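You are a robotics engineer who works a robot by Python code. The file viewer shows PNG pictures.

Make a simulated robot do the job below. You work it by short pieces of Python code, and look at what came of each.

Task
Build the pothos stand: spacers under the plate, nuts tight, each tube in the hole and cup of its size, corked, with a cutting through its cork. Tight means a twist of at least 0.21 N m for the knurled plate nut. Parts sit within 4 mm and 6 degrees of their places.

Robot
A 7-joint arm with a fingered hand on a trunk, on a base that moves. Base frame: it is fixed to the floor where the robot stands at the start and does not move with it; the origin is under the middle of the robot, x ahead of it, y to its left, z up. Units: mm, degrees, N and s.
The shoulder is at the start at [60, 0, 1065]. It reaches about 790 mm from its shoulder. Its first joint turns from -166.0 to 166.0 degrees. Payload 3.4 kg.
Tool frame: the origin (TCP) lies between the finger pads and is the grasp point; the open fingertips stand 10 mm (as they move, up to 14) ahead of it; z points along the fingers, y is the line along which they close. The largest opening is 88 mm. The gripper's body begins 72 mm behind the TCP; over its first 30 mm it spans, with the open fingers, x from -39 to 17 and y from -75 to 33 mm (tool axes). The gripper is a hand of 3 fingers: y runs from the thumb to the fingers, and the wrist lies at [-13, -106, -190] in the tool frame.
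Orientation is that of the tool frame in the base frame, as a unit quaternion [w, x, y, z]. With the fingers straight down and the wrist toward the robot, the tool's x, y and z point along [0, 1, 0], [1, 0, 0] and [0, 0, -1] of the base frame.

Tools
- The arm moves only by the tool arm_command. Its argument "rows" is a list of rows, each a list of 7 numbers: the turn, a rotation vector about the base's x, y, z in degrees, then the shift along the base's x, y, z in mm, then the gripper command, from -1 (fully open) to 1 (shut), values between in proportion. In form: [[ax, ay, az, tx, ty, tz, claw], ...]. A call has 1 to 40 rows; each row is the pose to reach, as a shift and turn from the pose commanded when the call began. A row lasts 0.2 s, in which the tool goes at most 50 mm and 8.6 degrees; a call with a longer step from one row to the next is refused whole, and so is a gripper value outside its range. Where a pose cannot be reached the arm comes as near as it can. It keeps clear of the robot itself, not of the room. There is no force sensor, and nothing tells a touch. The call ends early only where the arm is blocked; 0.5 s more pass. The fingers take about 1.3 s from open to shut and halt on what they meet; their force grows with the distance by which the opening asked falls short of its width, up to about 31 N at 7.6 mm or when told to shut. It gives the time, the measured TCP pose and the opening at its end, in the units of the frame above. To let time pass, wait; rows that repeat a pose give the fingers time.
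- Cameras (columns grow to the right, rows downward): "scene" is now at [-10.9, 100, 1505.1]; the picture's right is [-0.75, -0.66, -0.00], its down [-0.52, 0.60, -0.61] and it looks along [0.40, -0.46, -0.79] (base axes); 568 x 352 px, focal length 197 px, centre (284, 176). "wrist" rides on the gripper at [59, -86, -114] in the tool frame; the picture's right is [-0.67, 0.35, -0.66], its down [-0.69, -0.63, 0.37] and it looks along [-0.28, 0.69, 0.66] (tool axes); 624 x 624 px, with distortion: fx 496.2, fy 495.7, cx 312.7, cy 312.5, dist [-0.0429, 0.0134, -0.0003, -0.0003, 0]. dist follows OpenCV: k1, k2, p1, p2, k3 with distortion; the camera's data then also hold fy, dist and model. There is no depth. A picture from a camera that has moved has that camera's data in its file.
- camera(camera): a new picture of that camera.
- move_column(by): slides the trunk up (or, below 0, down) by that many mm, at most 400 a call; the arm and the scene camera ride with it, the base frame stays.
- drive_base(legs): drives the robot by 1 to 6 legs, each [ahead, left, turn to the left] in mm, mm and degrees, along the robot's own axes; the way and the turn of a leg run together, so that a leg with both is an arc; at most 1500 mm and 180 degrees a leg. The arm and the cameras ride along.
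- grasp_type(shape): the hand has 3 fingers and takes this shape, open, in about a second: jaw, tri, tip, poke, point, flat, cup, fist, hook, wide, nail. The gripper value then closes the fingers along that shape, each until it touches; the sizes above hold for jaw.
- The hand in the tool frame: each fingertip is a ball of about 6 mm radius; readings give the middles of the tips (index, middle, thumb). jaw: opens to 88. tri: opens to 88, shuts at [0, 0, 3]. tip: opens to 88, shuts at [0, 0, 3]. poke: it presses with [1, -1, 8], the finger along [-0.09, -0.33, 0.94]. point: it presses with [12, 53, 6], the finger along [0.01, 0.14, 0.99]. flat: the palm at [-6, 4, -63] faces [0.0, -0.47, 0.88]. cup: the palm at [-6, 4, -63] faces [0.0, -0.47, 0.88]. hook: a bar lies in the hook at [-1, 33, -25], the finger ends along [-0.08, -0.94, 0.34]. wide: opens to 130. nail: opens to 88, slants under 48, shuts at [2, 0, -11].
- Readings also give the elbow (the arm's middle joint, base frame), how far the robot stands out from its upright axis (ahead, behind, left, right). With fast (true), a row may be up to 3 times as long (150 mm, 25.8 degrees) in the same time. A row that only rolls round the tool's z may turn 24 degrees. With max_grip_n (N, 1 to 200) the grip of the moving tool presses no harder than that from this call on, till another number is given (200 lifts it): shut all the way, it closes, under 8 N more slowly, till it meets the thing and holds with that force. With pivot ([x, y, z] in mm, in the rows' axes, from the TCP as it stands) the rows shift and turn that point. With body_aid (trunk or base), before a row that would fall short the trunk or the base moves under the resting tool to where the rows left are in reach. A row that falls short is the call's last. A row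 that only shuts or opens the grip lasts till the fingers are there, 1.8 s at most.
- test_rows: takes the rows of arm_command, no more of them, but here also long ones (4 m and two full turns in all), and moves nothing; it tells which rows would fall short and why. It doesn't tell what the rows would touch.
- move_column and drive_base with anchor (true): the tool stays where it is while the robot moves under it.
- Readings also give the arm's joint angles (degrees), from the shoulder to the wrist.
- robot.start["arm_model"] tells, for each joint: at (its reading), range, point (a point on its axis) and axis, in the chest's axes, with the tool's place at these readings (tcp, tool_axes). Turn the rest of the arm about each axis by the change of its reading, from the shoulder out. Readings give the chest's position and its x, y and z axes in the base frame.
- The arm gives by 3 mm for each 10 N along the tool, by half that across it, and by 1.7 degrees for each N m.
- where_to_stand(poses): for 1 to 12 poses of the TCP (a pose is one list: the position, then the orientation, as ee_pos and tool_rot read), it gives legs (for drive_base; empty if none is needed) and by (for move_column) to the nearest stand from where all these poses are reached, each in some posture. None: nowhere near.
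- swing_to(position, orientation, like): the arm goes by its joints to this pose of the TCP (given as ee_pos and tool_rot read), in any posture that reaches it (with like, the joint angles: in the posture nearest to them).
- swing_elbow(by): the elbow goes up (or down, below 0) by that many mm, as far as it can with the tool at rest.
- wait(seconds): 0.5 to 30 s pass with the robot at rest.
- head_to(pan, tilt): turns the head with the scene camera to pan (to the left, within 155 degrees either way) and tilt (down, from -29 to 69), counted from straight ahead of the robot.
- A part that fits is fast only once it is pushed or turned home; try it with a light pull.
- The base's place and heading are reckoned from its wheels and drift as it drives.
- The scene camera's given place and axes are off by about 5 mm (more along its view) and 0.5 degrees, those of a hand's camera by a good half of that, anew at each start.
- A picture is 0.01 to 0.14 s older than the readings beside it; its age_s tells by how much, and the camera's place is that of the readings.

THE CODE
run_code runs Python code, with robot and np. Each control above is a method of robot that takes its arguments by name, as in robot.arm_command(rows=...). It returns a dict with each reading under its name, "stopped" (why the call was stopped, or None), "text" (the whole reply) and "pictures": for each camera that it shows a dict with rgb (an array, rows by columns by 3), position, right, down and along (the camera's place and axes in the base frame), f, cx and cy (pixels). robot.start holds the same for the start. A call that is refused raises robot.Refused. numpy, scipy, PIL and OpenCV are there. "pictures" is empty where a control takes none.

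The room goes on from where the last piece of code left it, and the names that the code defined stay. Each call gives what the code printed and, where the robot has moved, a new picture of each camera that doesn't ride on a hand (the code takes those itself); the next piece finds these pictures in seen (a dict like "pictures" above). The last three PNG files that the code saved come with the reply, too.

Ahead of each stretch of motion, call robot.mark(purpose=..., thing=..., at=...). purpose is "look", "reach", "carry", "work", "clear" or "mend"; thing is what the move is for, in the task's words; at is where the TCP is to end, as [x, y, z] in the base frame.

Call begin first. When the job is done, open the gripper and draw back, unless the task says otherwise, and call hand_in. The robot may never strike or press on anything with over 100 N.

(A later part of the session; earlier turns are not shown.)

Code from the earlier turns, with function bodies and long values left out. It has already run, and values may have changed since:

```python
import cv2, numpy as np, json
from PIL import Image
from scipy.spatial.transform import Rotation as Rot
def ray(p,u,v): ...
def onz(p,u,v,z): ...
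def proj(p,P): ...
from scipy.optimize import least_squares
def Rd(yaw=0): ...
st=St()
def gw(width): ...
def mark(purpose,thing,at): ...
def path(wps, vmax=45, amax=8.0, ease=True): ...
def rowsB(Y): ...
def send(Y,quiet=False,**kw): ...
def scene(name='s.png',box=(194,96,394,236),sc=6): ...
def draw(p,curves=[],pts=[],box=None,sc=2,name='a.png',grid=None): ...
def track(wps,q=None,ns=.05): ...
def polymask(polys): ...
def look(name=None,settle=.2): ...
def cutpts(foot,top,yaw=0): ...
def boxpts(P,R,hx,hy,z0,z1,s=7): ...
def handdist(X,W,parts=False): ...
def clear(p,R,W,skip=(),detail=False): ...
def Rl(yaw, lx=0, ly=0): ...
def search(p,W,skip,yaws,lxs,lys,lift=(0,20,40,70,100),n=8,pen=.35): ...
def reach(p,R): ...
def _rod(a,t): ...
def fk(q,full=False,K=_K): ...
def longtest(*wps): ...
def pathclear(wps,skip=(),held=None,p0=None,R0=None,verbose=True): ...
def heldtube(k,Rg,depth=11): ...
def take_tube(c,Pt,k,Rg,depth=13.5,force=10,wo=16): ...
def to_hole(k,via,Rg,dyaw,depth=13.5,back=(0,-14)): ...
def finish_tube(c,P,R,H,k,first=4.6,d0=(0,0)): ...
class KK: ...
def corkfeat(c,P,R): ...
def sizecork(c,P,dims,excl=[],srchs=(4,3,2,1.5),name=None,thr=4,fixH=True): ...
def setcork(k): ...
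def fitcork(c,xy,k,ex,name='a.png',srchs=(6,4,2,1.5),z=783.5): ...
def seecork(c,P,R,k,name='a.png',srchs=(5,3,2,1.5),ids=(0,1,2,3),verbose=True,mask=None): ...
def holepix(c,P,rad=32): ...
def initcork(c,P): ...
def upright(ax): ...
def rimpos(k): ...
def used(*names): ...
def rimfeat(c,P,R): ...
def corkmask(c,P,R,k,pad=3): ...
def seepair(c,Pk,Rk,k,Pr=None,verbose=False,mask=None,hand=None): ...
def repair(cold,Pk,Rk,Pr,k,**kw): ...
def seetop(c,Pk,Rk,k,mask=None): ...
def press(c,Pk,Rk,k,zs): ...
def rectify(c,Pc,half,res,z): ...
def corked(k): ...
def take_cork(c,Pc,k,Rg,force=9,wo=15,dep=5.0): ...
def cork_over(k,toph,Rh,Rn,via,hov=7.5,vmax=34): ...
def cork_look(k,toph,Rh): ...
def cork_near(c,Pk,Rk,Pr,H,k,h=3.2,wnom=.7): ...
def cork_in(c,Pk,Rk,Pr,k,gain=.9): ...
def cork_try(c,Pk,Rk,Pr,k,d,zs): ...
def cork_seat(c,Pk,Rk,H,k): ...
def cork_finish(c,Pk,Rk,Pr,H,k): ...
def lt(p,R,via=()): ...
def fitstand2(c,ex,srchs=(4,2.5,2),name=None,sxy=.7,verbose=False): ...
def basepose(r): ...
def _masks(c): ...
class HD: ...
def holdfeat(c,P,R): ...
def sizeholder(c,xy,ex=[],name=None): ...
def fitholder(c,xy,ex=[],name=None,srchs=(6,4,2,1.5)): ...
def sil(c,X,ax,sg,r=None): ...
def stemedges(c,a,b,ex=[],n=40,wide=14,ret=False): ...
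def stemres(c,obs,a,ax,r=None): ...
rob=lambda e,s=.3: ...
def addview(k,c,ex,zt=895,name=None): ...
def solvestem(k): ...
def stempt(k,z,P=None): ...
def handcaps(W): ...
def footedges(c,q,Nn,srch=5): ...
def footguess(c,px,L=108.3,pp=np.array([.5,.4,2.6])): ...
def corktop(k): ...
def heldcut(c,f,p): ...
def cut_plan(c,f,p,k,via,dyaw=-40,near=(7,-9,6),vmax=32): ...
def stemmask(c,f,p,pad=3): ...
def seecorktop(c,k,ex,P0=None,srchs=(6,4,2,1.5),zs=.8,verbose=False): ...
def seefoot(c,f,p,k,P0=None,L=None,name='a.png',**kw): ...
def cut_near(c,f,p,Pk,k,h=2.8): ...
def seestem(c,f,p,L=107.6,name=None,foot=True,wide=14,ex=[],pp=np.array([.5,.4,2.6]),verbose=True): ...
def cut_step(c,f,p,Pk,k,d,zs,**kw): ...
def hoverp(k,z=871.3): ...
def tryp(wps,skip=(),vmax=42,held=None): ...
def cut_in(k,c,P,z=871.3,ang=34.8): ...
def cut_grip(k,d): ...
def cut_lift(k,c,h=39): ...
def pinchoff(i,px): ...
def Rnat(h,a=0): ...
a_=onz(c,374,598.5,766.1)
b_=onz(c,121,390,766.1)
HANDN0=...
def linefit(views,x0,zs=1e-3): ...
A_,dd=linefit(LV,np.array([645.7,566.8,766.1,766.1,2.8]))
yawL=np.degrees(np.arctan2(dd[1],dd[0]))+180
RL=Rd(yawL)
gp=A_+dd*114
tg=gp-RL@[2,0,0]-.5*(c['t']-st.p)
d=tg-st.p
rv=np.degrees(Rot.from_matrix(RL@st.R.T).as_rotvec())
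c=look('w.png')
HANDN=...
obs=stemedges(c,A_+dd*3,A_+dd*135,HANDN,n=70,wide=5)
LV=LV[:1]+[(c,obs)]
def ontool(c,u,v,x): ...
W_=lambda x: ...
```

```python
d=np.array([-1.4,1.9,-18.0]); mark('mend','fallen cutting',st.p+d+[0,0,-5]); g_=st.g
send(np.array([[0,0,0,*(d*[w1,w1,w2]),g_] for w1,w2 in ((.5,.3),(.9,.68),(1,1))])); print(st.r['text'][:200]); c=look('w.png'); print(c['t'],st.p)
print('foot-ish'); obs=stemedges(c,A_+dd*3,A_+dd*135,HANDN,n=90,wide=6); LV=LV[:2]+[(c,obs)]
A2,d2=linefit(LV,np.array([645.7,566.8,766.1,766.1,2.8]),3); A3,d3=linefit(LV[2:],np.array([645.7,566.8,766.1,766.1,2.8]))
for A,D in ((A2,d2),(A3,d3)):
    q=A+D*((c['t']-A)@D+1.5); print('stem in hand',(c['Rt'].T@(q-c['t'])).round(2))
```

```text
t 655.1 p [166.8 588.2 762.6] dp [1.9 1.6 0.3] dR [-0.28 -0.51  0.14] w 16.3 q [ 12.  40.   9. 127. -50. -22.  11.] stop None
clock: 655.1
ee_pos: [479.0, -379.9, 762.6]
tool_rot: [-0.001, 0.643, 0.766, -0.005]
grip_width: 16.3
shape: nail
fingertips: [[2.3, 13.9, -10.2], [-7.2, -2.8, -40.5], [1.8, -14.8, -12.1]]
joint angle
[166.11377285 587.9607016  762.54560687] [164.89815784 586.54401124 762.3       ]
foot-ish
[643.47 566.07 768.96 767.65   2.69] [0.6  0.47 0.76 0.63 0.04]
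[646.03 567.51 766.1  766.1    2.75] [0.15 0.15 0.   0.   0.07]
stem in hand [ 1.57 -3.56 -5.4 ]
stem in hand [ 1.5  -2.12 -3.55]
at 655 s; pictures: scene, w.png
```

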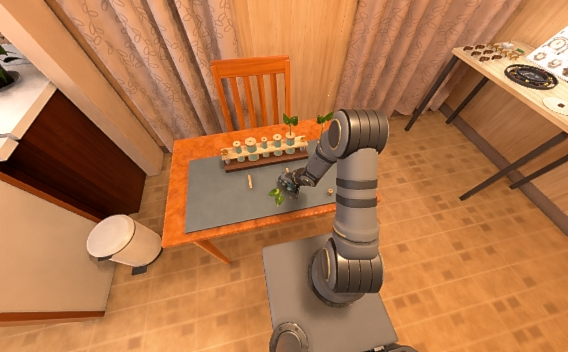

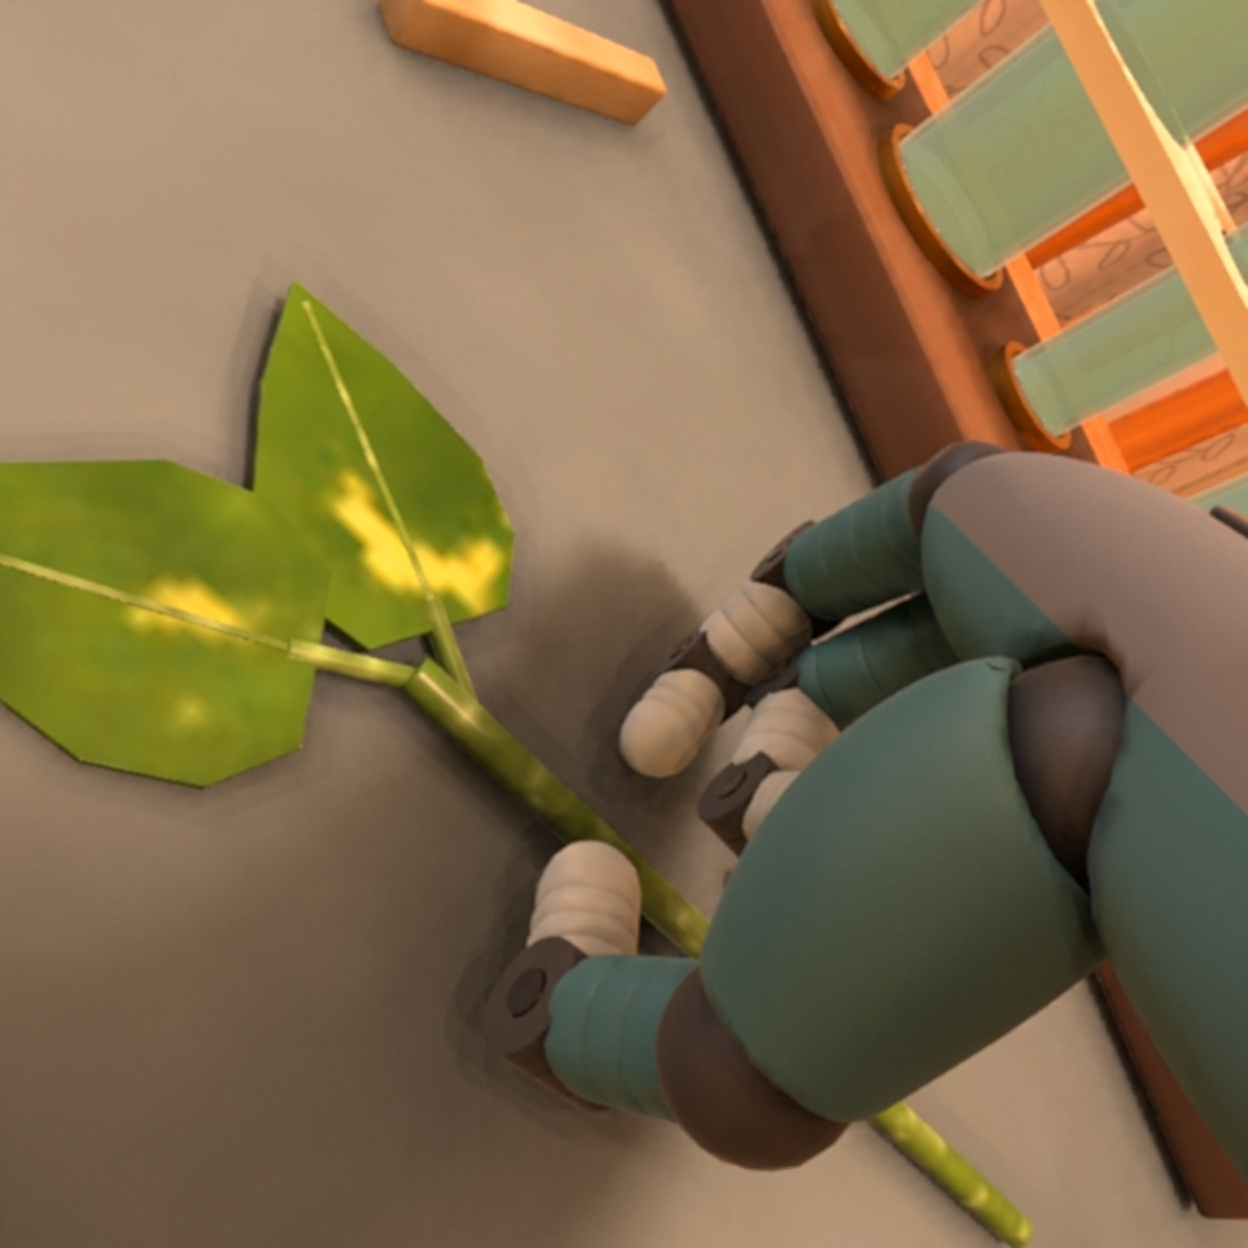

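```python
cprev=c
d=np.array([2.0,-0.5,-5.6]); g_=st.g
send(np.array([[0,0,0,*(d*[w1,w1,w2]),g_] for w1,w2 in ((1,.4),(1,1))])); print(st.r['text'][:200]); c=look('w.png'); print(c['t'],st.p)
# camera shift from mat features
def matshift(c0,c1,ex):
    g0=cv2.cvtColor(c0['rgb'],cv2.COLOR_RGB2GRAY); g1=cv2.cvtColor(c1['rgb'],cv2.COLOR_RGB2GRAY); M=(polymask(ex)==0).astype(np.uint8)*255
    M[:,330:]=np.where(np.arange(624)[:,None]>550,M[:,330:],0); M[:100]=0
    q0=cv2.goodFeaturesToTrack(g0,60,.02,8,mask=M); X=np.array([onz(c0,*q[0],766) for q in q0]); qi=proj(c1,X).astype(np.float32)[:,None]
    q1,ok,_=cv2.calcOpticalFlowPyrLK(g0,g1,q0,qi.copy(),winSize=(17,17),maxLevel=1,flags=cv2.OPTFLOW_USE_INITIAL_FLOW); ok=ok[:,0]>0
    so=least_squares(lambda x:(proj(c1,X[ok]-x)-q1[ok,0]).ravel(),np.zeros(3),loss='soft_l1',f_scale=.3); print('n',ok.sum(),'hand shift by picture',(c1['t']-c0['t']+so.x).round(2),'res',np.median(np.abs(so.fun)).round(2)); return so.x
matshift(cprev,c,HANDN)
```

```text
t 656.0 p [168.4 587.4 757.6] dp [1.5 1.3 0.9] dR [ 0.01 -0.36  0.14] w 16.2 q [ 12.  41.   8. 126. -49. -23.  10.] stop None
clock: 656.0
ee_pos: [477.7, -381.0, 757.6]
tool_rot: [0.001, 0.643, 0.766, -0.003]
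grip_width: 16.2
shape: nail
fingertips: [[2.5, 13.5, -10.8], [-7.2, -2.8, -40.5], [1.8, -14.8, -12.1]]
joint angles
[167.89557653 587.20081229 757.31896943] [166.89815784 586.04401124 756.7       ]
n 60 hand shift by picture [ 1.35  0.36 -4.85] res 0.31
at 656 s; pictures: scene, w.png
```

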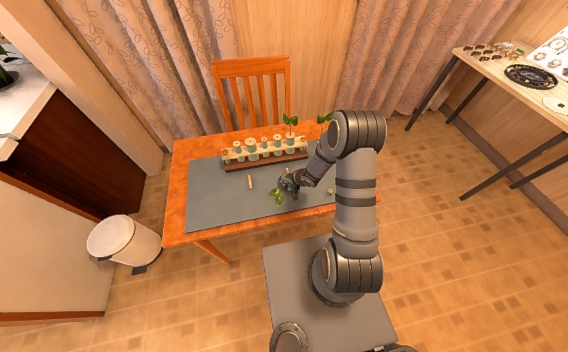

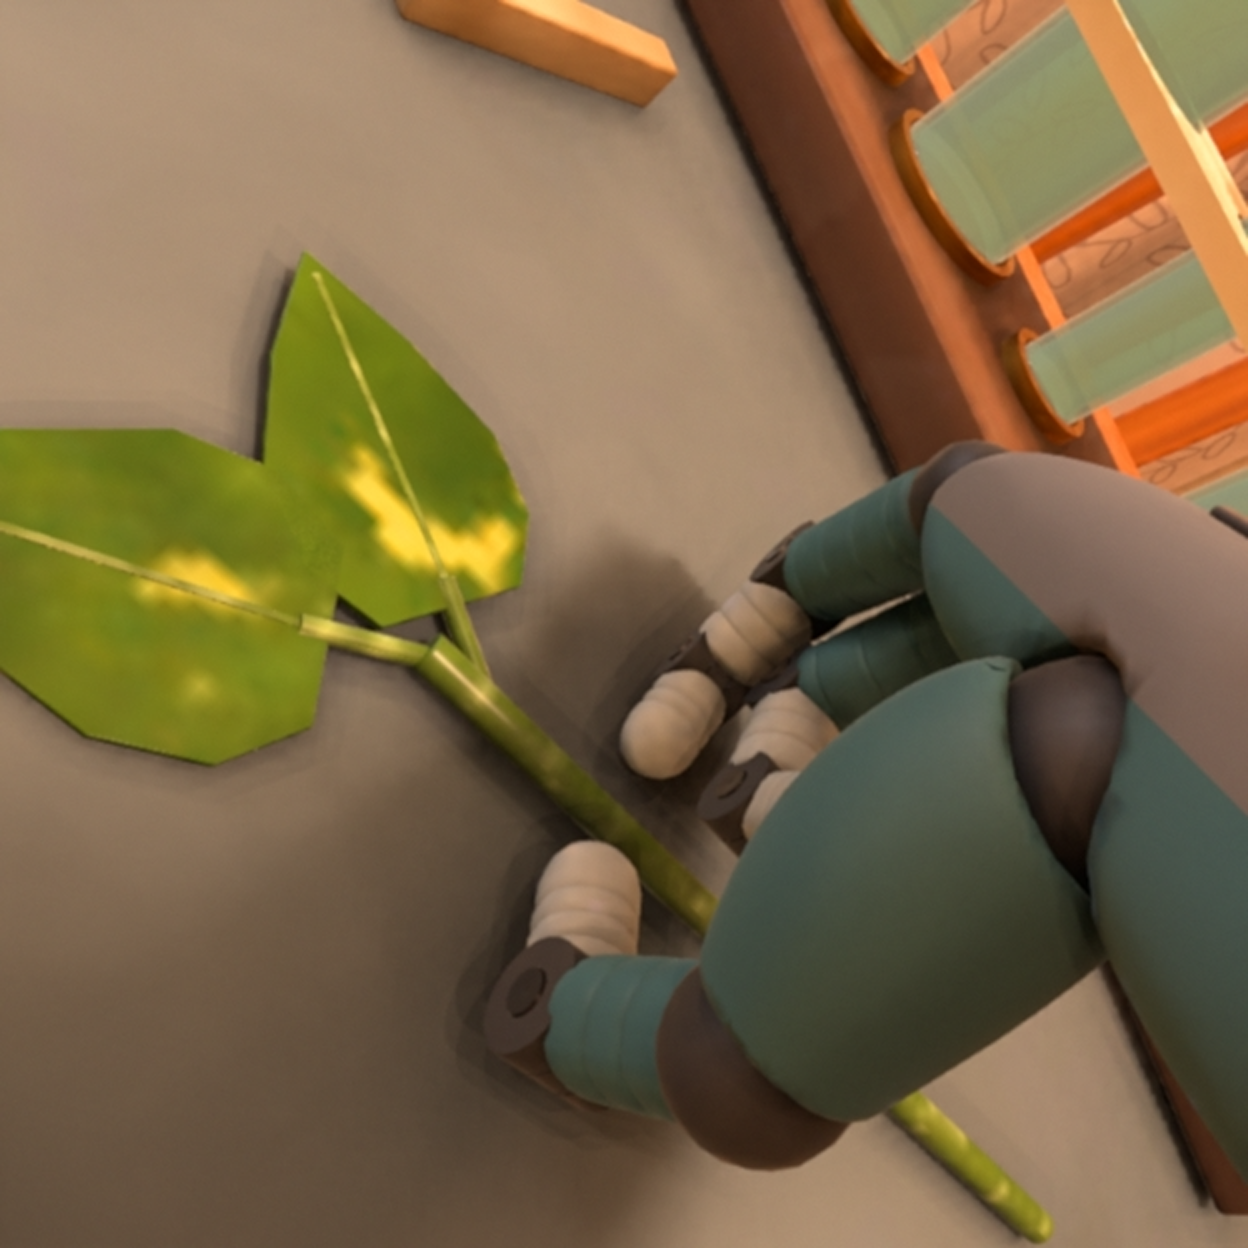

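```python
q=A3+d3*((c['t']-A3)@d3+1.5); print('stem in hand',(c['Rt'].T@(q-c['t'])).round(2))
cprev=c
send(np.array([[0,0,0,0,0,-.7,st.g],[0,0,0,0,0,-.7,1.]]),max_grip_n=5); print(st.r['text'][:200]); c=look('w.png'); print(c['t'],st.p)
```

```text
stem in hand [ 1.48 -0.52 -8.78]
t 657.2 p [166.8 587.2 757.3] dp [-0.1  1.1  1.3] dR [ 0.12 -0.4   0.14] w 1.4 q [ 12.  41.   8. 126. -49. -23.  10.] stop None
clock: 657.2
ee_pos: [478.1, -379.5, 757.3]
tool_rot: [0.002, 0.643, 0.766, -0.003]
grip_width: 1.4
shape: nail
fingertips: [[2.7, 5.7, -9.7], [-7.2, -2.8, -40.5], [1.8, -8.3, -11.3]]
joint angles: [1
[167.00504981 587.4665335  757.37118097] [166.89815784 586.04401124 756.        ]
at 657 s; pictures: scene, w.png
```

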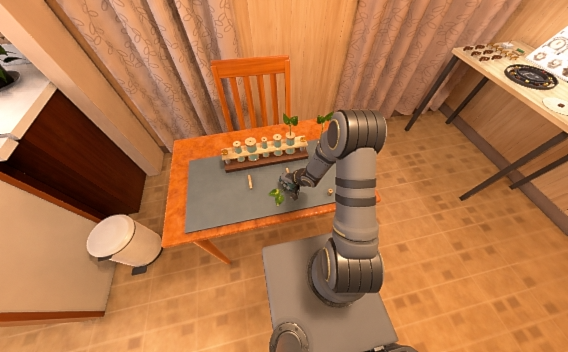

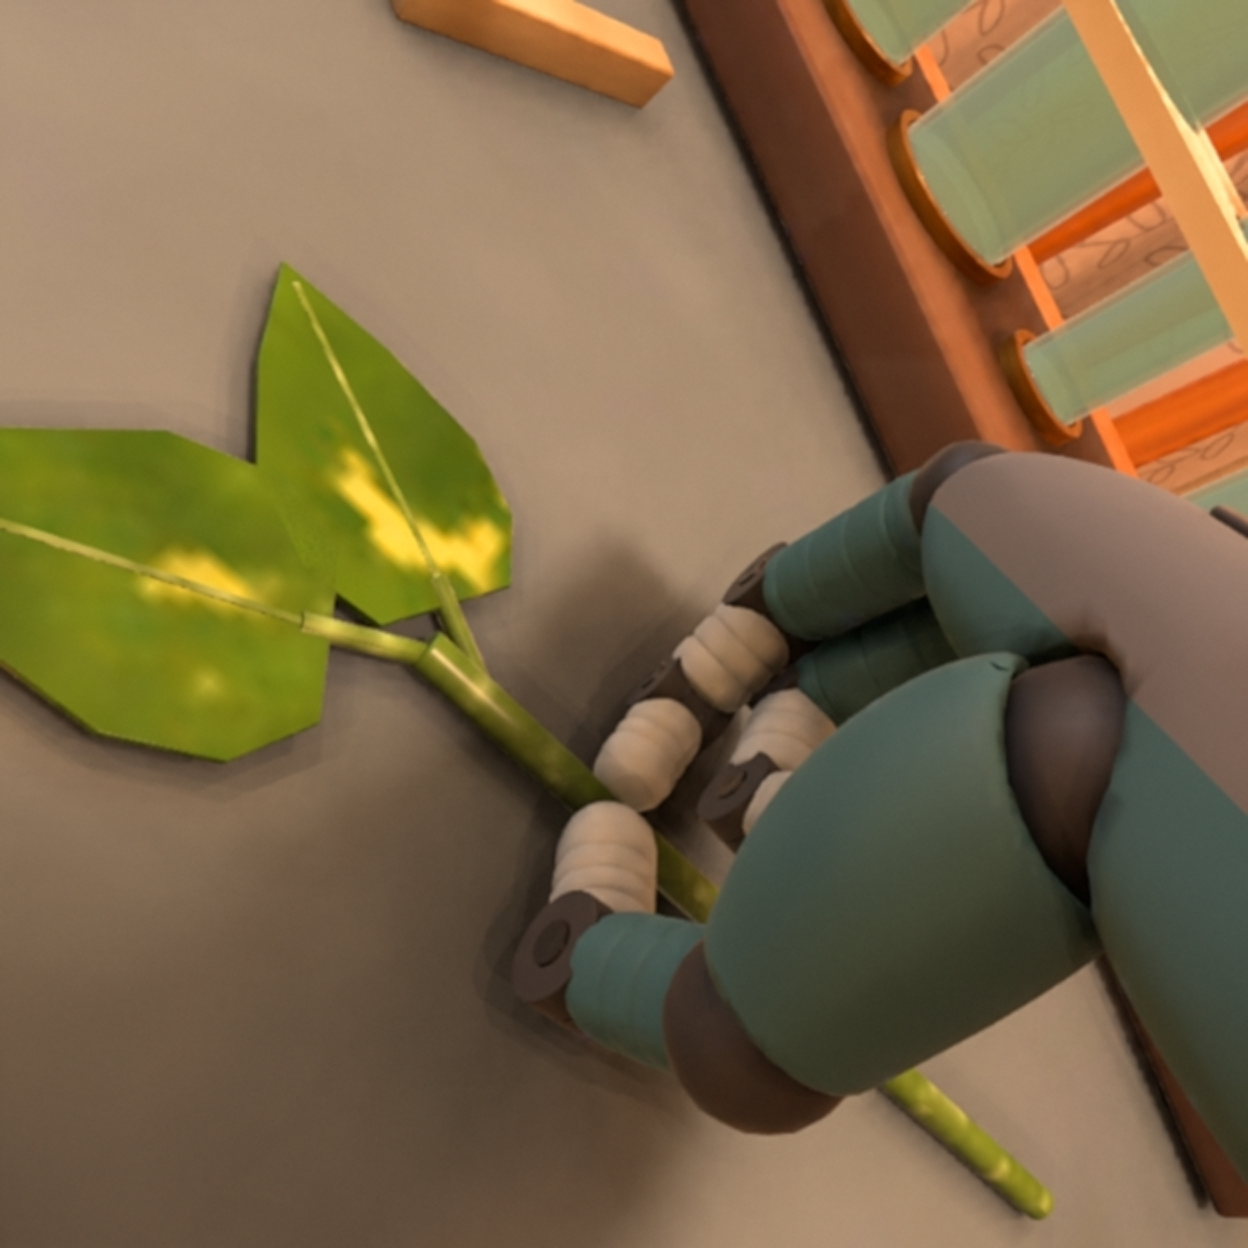

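```python
cgr=c; mark('mend','fallen cutting',st.p+[0,0,28])
send(np.array([[0,0,0,0,0,z,1.] for z in (4,12,20,28)])); print(st.r['text'][:200]); c=look('w.png')
```

```text
t 658.6 p [168.6 585.8 782.6] dp [ 1.7 -0.2 -1.4] dR [-0.03 -0.47  0.14] w 3.1 q [ 16.  35.  12. 129. -54. -20.  16.] stop None
clock: 658.6
ee_pos: [476.2, -380.6, 782.6]
tool_rot: [0.001, 0.643, 0.766, -0.004]
grip_width: 3.1
shape: nail
fingertips: [[2.8, 5.9, -10.8], [-6.1, -3.1, -47.5], [1.9, -7.0, -10.8]]
joint angles: [
at 659 s; pictures: scene, w.png
```

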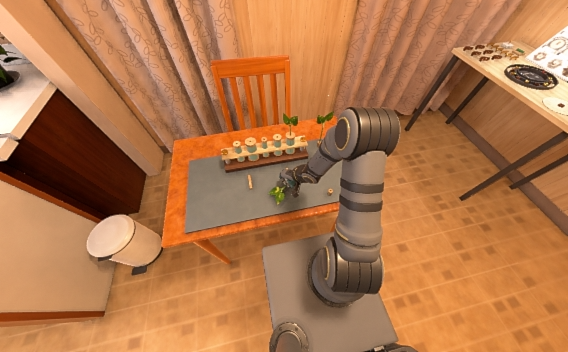

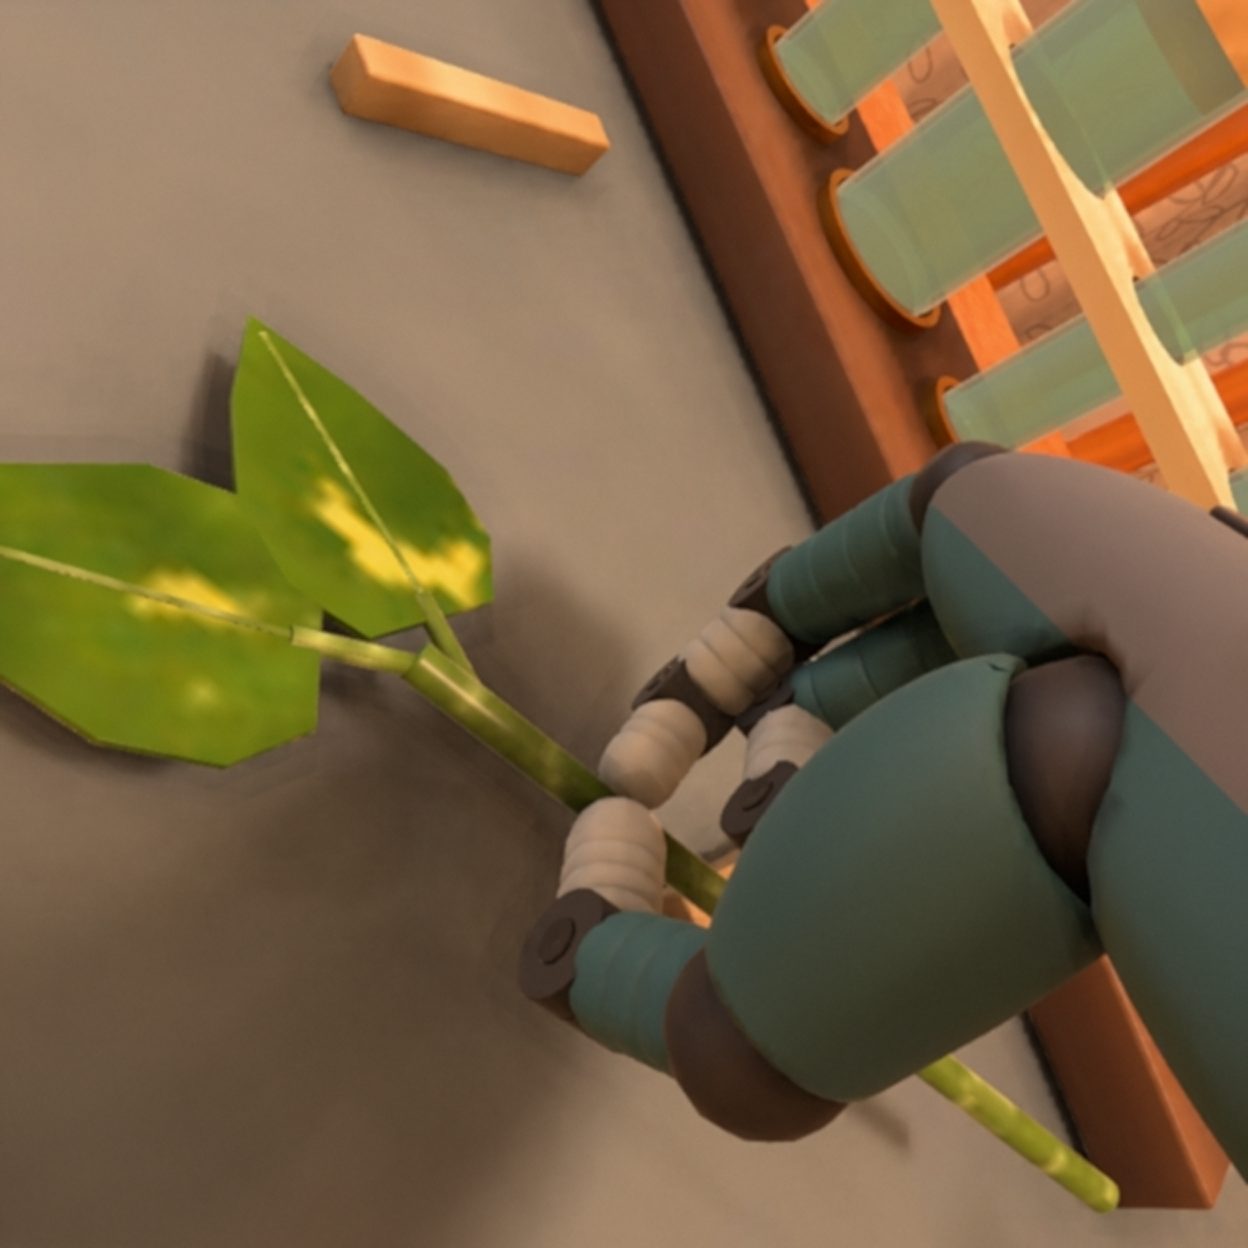

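```python
def tile(cs,pxs,h=26,s=8,name='a.png'):
    rows=[]
    for row in pxs:
        t_=[]
        for c_,(x,y) in zip(cs,row):
            x0=int(x)-h; y0=min(int(y)-h,624-2*h); im=draw(c_,box=(x0,y0,x0+2*h,y0+2*h),sc=s,name=None,grid=10); t_.append(im)
        rows.append(np.hstack(t_))
    Image.fromarray(np.vstack(rows)).save(name)
tile([cprev,cgr,c],[[(218,328),(218,327),(212,332)],[(515,608),(515,598),(548,595)]])
```

```text
at 659 s; pictures: a.png
```

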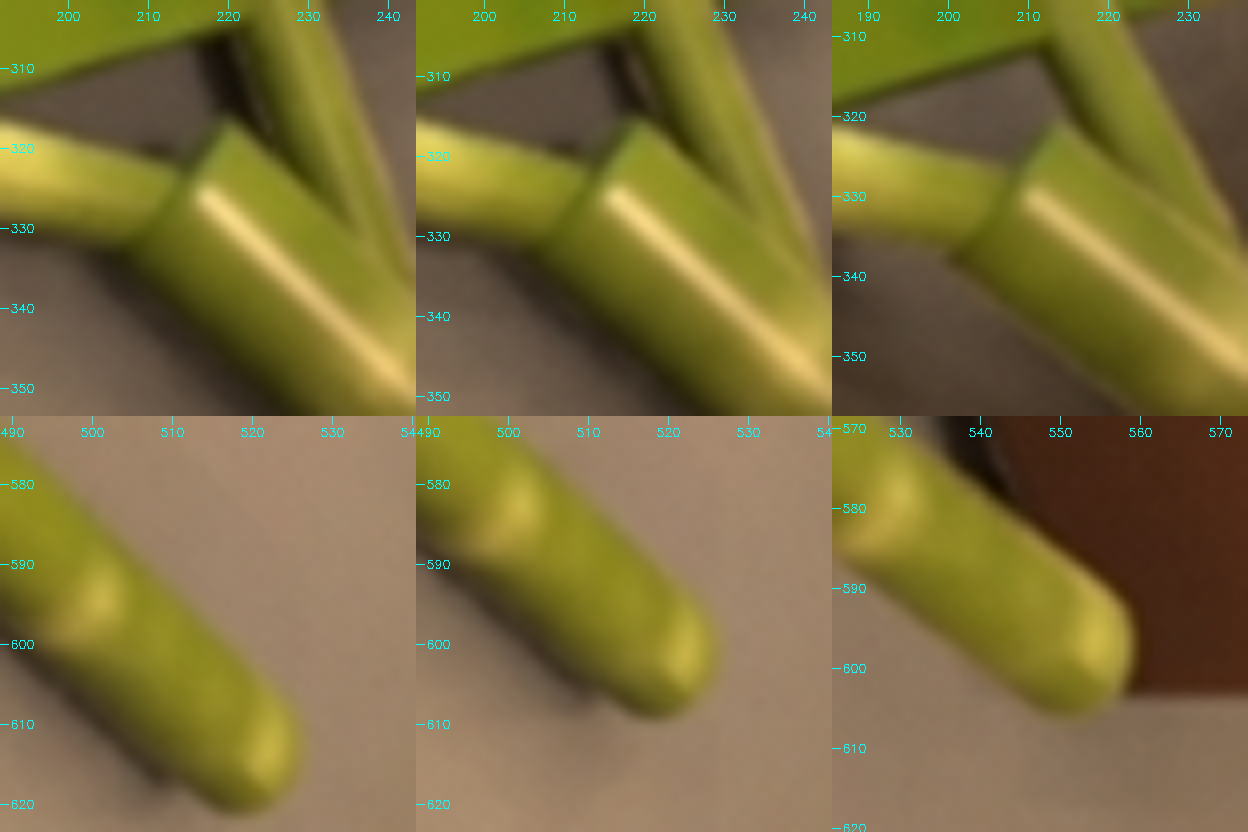

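```python
inh=lambda c_,X:c_['Rt'].T@(X-c_['t'])
for c_,tp,ft in ((cprev,(213.6,324.5),(518.3,612.7)),(cgr,(213.2,323.6),(518.2,600.8))):
    T_=onz(c_,*tp,766.1); F_=onz(c_,*ft,766.1); a,b=inh(c_,F_),inh(c_,T_); s=(2.2-a[0])/(b[0]-a[0]); print(a.round(1),b.round(1),'len',np.linalg.norm(T_-F_).round(2),'at pinch',(a+(b-a)*s).round(2),'L',(s*np.linalg.norm(b-a)).round(2))
LEN2=np.linalg.norm(T_-F_); Lp=s*LEN2
def rayh(c_,px):
    o,d=ray(c_,*px); return inh(c_,o),c_['Rt'].T@d/np.linalg.norm(d)
def twoends(c_,tp,ft,pn=np.array([2.2,-.3,-8.6]),sd=np.array([.5,.6,.6])):
    o,d1=rayh(c_,tp); o,d2=rayh(c_,ft)
    def res(x):
        b=o+d1*x[0]; a=o+d2*x[1]; return np.r_[(np.linalg.norm(a-b)-LEN2)/.3,(a+(b-a)*Lp/LEN2-pn)/sd]
    so=least_squares(res,[135,215.]); b=o+d1*so.x[0]; a=o+d2*so.x[1]; q=a+(b-a)*Lp/LEN2
    print('foot',a.round(2),'pinch',q.round(2),'res',so.fun.round(1),'sd',np.sqrt(np.diag(np.linalg.inv(so.jac.T@so.jac))).round(2),'angles',np.degrees(((a-q)/Lp)[1:]).round(1)); return a,q
f,p=twoends(c,(206.9,329),(550.6,597.3))
```

```text
[-109.    -2.3   -8.6] [37.6 -1.9 -8.8] len 146.65 at pinch [ 2.2  -2.01 -8.78] L 111.23
[-108.5    1.5   -8.6] [37.8 -1.7 -8.8] len 146.33 at pinch [ 2.2  -0.95 -8.73] L 110.69
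foot [-107.96    2.57  -20.61] pinch [ 2.02 -0.39 -8.59] res [-0.  -0.4 -0.2  0. ] sd [0.77 0.39] angles [ 1.5 -6.2]
at 659 s; pictures: none, as the robot has not moved
```

```python
handcaps_tip=handcaps
def handcaps_nail(W):
    C=handcaps_tip(W); A=np.array
    C[0]=(A([2.5,W/2+6,-10.5]),A([3,W/2+17,-17.]),7); C[1]=(A([3,W/2+17,-17.]),A([3,W/4+32,-33.]),8); C[2]=(A([3,W/4+32,-33.]),C[2][1],10)
    C[6]=(A([1.5,-W/2-6.5,-11]),A([0,-W/2-27,-19.]),8); C[7]=(A([0,-W/2-27,-19.]),A([0,-W/5-42,-48.]),11); C[8]=(A([0,-W/5-42,-48.]),C[8][1],19)
    return C
handcaps=handcaps_nail
Ls=Lp
def heldcut2(f,p,ydir=np.array([0,1.,0])):
    ax=(p-f)/np.linalg.norm(p-f); e1=ydir-ax*(ydir@ax); e1/=np.linalg.norm(e1); X=cutpts([0,0,0],[0,0,147]); return dict(X=np.c_[f+X[:,:1]*e1+X[:,2:3]*ax,X[:,3]],W=4)
hc=heldcut2(f,p)
def slerp(R0,R1,s): return Rot.from_rotvec(Rot.from_matrix(R1@R0.T).as_rotvec()*s).as_matrix()@R0
for h in (80,86,92):
    R0_=Rnat(h); Rn=upright(R0_@(p-f)/np.linalg.norm(p-f))@R0_; t=corktop(3)-Rn@f
    print('h',h,'rot',np.degrees(Rot.from_matrix(Rn@st.R.T).magnitude()).round(0),[(dz,clear(t+[0,0,-dz],Rn,18,(),True)) for dz in (0,50,80,86,90)])
    wps=[(st.p+[0,0,40],slerp(st.R,Rn,.04)),((172,600,900),slerp(st.R,Rn,.35)),((170,650,990),slerp(st.R,Rn,.8)),(t+[-2,-25,18],Rn),(t+[-4,-8,7],Rn)]
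    Y=tryp(wps,held=hc,vmax=30); print(track(wps)[::3].round(0))
    print('down',end=' '); pathclear([(t+[0,0,-86],Rn)],p0=t,R0=Rn,held=hc,skip=('k3','t3','plate','base'))
```

```text
h 80 rot 150.0 [(0, (26.1, 'pl4', 'mprox')), (50, (21.4, 'pl4', 'imid')), (80, (10.1, 'k3', 'mmid')), (86, (4.1, 'k3', 'mmid')), (90, (0.1, 'k3', 'mmid'))]
hand (34.8, 'stickR', 'itip', [167.0, 586.0, 793.0]) | held (4.4, 'k3', [164.0, 763.0, 1012.0])
22 would fall short: row 8, 9, 10, 11, 12, 13, 14, 15, 16, 17 (row 8: joint 4 at its end (1 is at the shoulder); short by 12.0 mm and 8.0 degrees; another posture 
 q [   3.   56.   36.   95.   51. -100.   51.    0.] elbow max 147.0
[[  20.   30.   14.  131.  -58.  -21.   21.    0.]
 [  25.   21.   15.  142.  -45.  -38.   24.    0.]
 [  27.   23.   16.  147.  -28.  -58.   24.   14.]
 [  27.   28.   23.  147.   -9.  -78.   29.   48.]
 [  24.   36.   33.  147.   13.  -94.   37.    6.]
 [  18.   43.   41.  136.   33. -105.   47.    0.]
 [   9.   50.   42.  112.   49. -106.   53.    0.]]
down hand (8.9, 'k1', 'tbase', [168.0, 771.0, 919.0]) | held (15.9, 'pl4', [168.0, 771.0, 919.0])
h 86 rot 146.0 [(0, (23.2, 'pl4', 'mprox')), (50, (18.6, 'pl4', 'imid')), (80, (10.1, 'k3', 'mmid')), (86, (4.2, 'k3', 'mmid')), (90, (0.2, 'k3', 'mmid'))]
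hand (33.9, 'pl4', 'mprox', [163.0, 763.0, 1012.0]) | held (4.4, 'k3', [163.0, 763.0, 1012.0])
22 would fall short: row 8, 9, 10, 11, 12, 13, 14, 15, 16 (row 8: joint 4 at its end (1 is at the shoulder); short by 6.0 mm and 4.0 degrees; another posture of th
 q [  8.  55.  39. 100.  44. -98.  52.   0.] elbow max 147.0
[[  20.   31.   15.  131.  -58.  -21.   21.    0.]
 [  27.   21.   16.  141.  -48.  -37.   26.    0.]
 [  29.   23.   17.  147.  -33.  -56.   27.    1.]
 [  29.   27.   23.  147.  -15.  -74.   32.   43.]
 [  27.   34.   32.  147.    6.  -90.   39.   17.]
 [  23.   41.   41.  139.   27. -101.   47.    0.]
 [  14.   49.   44.  116.   43. -103.   53.    0.]]
down hand (9.3, 'k4', 'mprox', [167.0, 771.0, 919.0]) | held (12.8, 'pl4', [167.0, 771.0, 919.0])
h 92 rot 142.0 [(0, (20.2, 'pl4', 'mprox')), (50, (15.9, 'pl4', 'imid')), (80, (10.1, 'k3', 'mmid')), (86, (4.1, 'k3', 'mmid')), (90, (0.1, 'k3', 'mmid'))]
hand (31.1, 'pl4', 'mprox', [162.0, 763.0, 1012.0]) | held (4.4, 'k3', [162.0, 763.0, 1012.0])
21 would fall short: row 9, 10, 11, 12, 13, 14, 15 (row 9: joint 4 at its end (1 is at the shoulder); short by 13.0 mm and 8.0 degrees; another posture of the arm 
 q [ 13.  54.  42. 105.  37. -95.  52.   0.] elbow max 147.0
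[[ 20.  31.  15. 131. -59. -20.  22.   0.]
 [ 28.  21.  17. 141. -51. -37.  29.   0.]
 [ 31.  23.  18. 146. -36. -55.  31.   0.]
 [ 32.  26.  24. 147. -17. -73.  36.  36.]
 [ 29.  33.  34. 147.   4. -88.  43.  11.]
 [ 25.  41.  43. 137.  25. -98.  51.   0.]
 [ 15.  52.  44. 109.  37. -96.  52.   0.]]
down hand (7.5, 'k4', 'mprox', [166.0, 771.0, 919.0]) | held (9.4, 'pl4', [166.0, 771.0, 919.0])
at 659 s; pictures: scene
```

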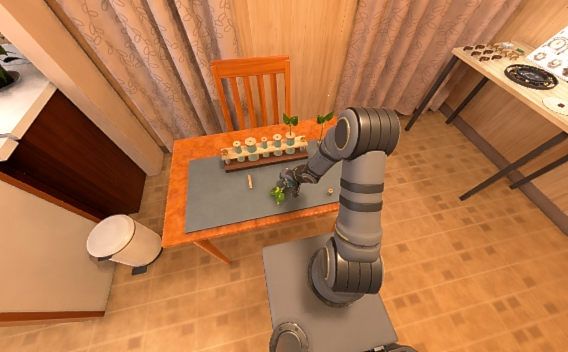

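```python
h=82; R0_=Rnat(h); Rn=upright(R0_@(p-f)/np.linalg.norm(p-f))@R0_; t=corktop(3)-Rn@f; print(t)
cands=[[(st.p+[-2,6,40],slerp(st.R,Rn,.04)),((150,650,905),slerp(st.R,Rn,.25)),((140,700,985),slerp(st.R,Rn,.6)),(t+[-10,-32,24],slerp(st.R,Rn,.93)),(t+[-4,-8,7],Rn)],
       [(st.p+[-2,6,40],slerp(st.R,Rn,.04)),((140,645,895),slerp(st.R,Rn,.25)),((115,690,970),slerp(st.R,Rn,.6)),(t+[-20,-36,24],slerp(st.R,Rn,.93)),(t+[-4,-8,7],Rn)]]
for wps in cands:
    Y=tryp(wps,held=hc,vmax=30); pathclear(wps[:-1],held=hc); print(track(wps)[::3].round(0))
print(longtest((t,Rn),(t+[0,0,-86],Rn)))
```

```text
[ 167.26315736  771.22014478 1005.2914297 ]
hand (34.7, 'stickR', 'itip', [167.0, 587.0, 793.0]) | held (4.4, 'k3', [163.0, 763.0, 1012.0])
21 every row is in reach fingertips at the last pose, as now bent (base frame): [[629.0, -444.0, 1013.0], [604.0, -419.0, 1000.0], [635.0, -433.0, 1013.0]]
 q [  0.  53.  32.  97.  52. -97.  53.   0.] elbow max 137.0
hand (34.8, 'stickR', 'itip', [167.0, 587.0, 793.0]) | held (28.9, 'stickR', [167.0, 587.0, 793.0])
[[ 20.  31.  15. 131. -58. -21.  21.   0.]
 [ 24.  22.  18. 134. -46. -31.  29.   0.]
 [ 22.  22.  19. 136. -23. -46.  29.   0.]
 [ 18.  25.  24. 137.   0. -62.  31.   0.]
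 [ 14.  32.  29. 132.  21. -78.  36.   0.]
 [  9.  39.  34. 121.  38. -90.  44.   0.]
 [  2.  52.  33. 100.  51. -97.  52.   0.]]
hand (34.7, 'stickR', 'itip', [167.0, 587.0, 793.0]) | held (4.4, 'k3', [163.0, 763.0, 1012.0])
21 every row is in reach fingertips at the last pose, as now bent (base frame): [[629.0, -444.0, 1013.0], [604.0, -419.0, 1000.0], [635.0, -433.0, 1013.0]]
 q [  0.  53.  32.  97.  52. -97.  53.   0.] elbow max 138.0
hand (34.6, 'stickR', 'itip', [167.0, 587.0, 793.0]) | held (28.8, 'stickR', [167.0, 587.0, 793.0])
[[ 20.  31.  15. 131. -58. -20.  21.   0.]
 [ 22.  23.  18. 134. -43. -32.  26.   0.]
 [ 19.  24.  19. 137. -18. -48.  25.   0.]
 [ 14.  29.  25. 137.   4. -67.  28.   0.]
 [ 10.  36.  31. 131.  24. -83.  34.   0.]
 [  7.  40.  35. 121.  40. -93.  43.   0.]
 [  2.  51.  33. 100.  51. -97.  52.   0.]]
every row is in reach
at 659 s; pictures: scene
```

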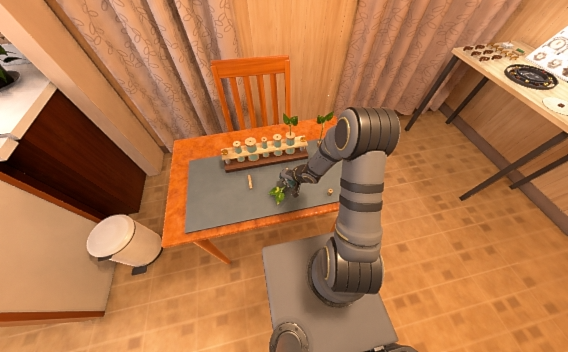

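```python
wps=cands[0][:3]+[(t+[-12,-36,24],slerp(st.R,Rn,.93)),(t+[-6,-13,10],Rn)]
Y=path(wps,vmax=30); print(robot.test_rows(rows=rowsB(Y))['text'][:40])
mark('mend','fallen cutting to the cork of the second tube from the right',wps[-1][0])
send(Y); print(st.r['text'][:200]); c=look('w.png')
```

```text
every row is in reach
fingertips at the 
t 663.1 p [ 162.1  757.7 1013.8] dp [ 0.8 -0.5 -1.5] dR [ 0.08 -0.08  0.1 ] w 0.9 q [   4.   55.   37.   98.   49. -100.   51.] stop None
clock: 663.1
ee_pos: [637.4, -440.6, 1013.8]
tool_rot: [0.187, 0.641, -0.184, 0.721]
grip_width: 0.9
shape: nail
fingertips: [[2.9, 4.9, -11.2], [-7.2, -2.6, -47.9], [2.3, -7.7, -12.6]]
joint angles:
at 663 s; pictures: scene, w.png
```

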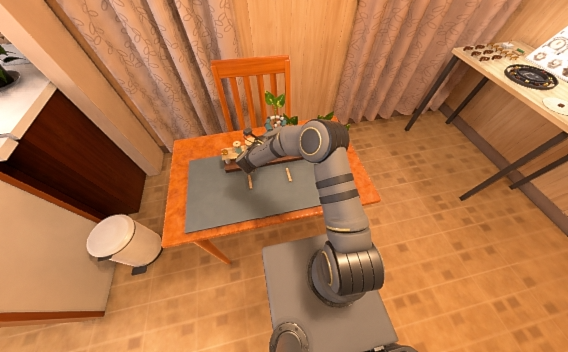

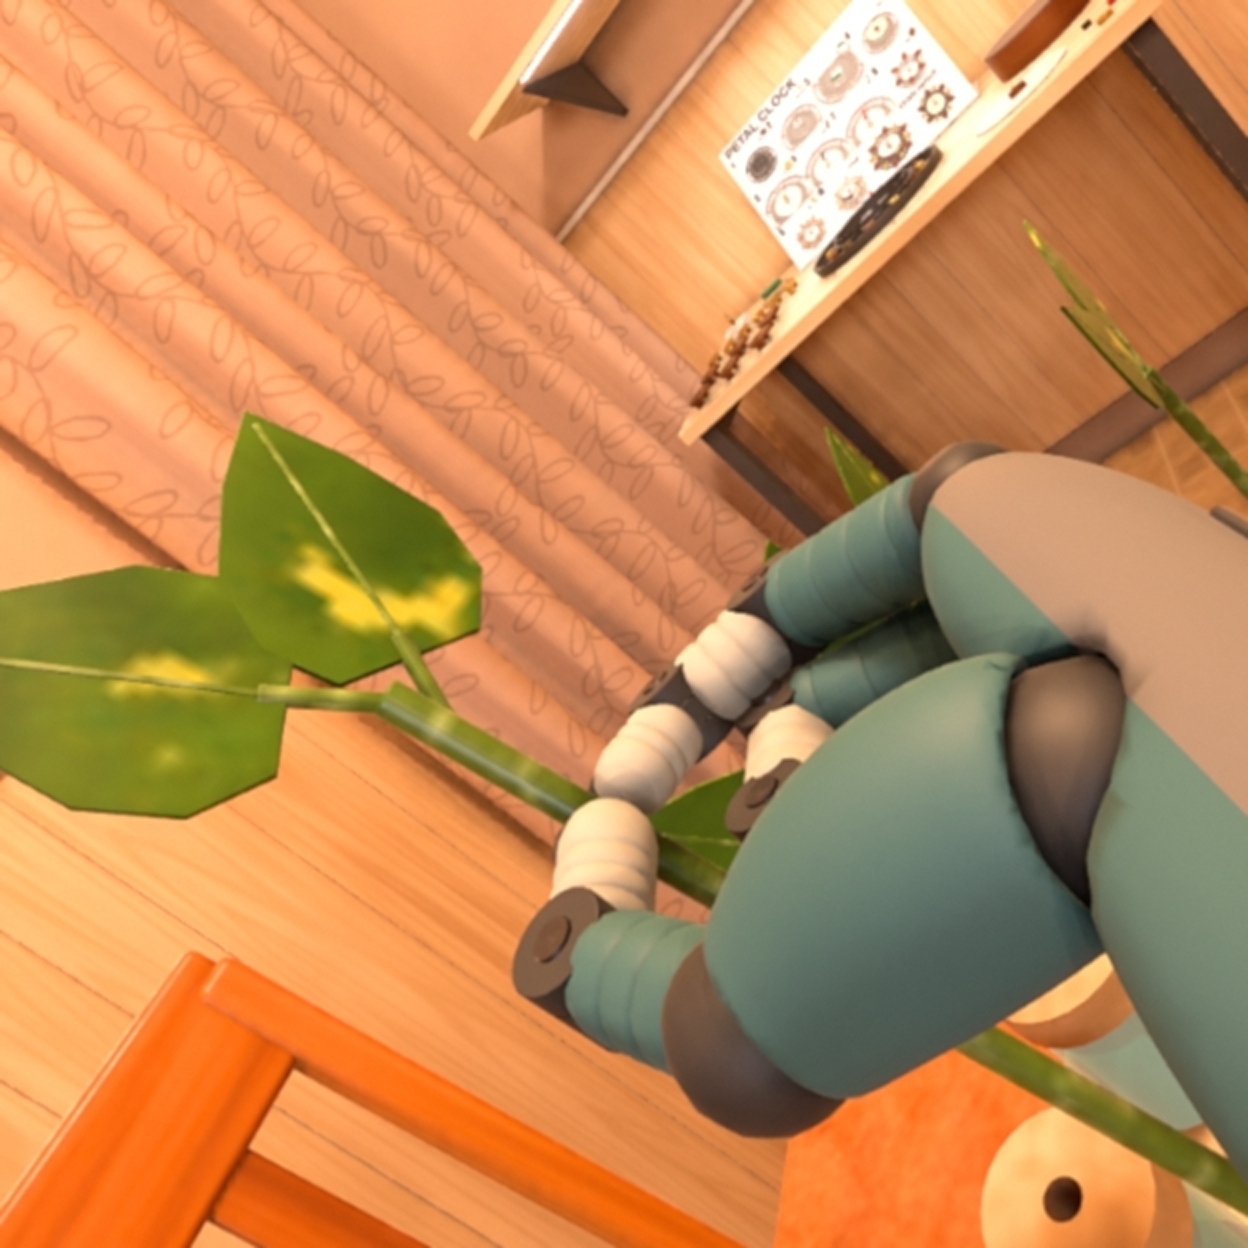

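```python
cup=c; c=look(); print(np.abs(c['rgb'].astype(float)-cup['rgb']).mean(), robot.camera(camera='wrist')['text'][:60])
a1=draw(cup,box=(170,310,330,430),sc=4,name=None,grid=10); a2=draw(c,box=(170,310,330,430),sc=4,name=None,grid=10)
a3=draw(cup,box=(464,504,624,624),sc=4,name=None,grid=10); a4=draw(c,box=(464,504,624,624),sc=4,name=None,grid=10)
Image.fromarray(np.vstack([np.hstack([a1,a2]),np.hstack([a3,a4])])).save('a.png')
sc_=scene('s.png',(220,80,330,180),10)
```

```text
1.7437301391628315 taken
at 663 s; pictures: a.png, s.png
```

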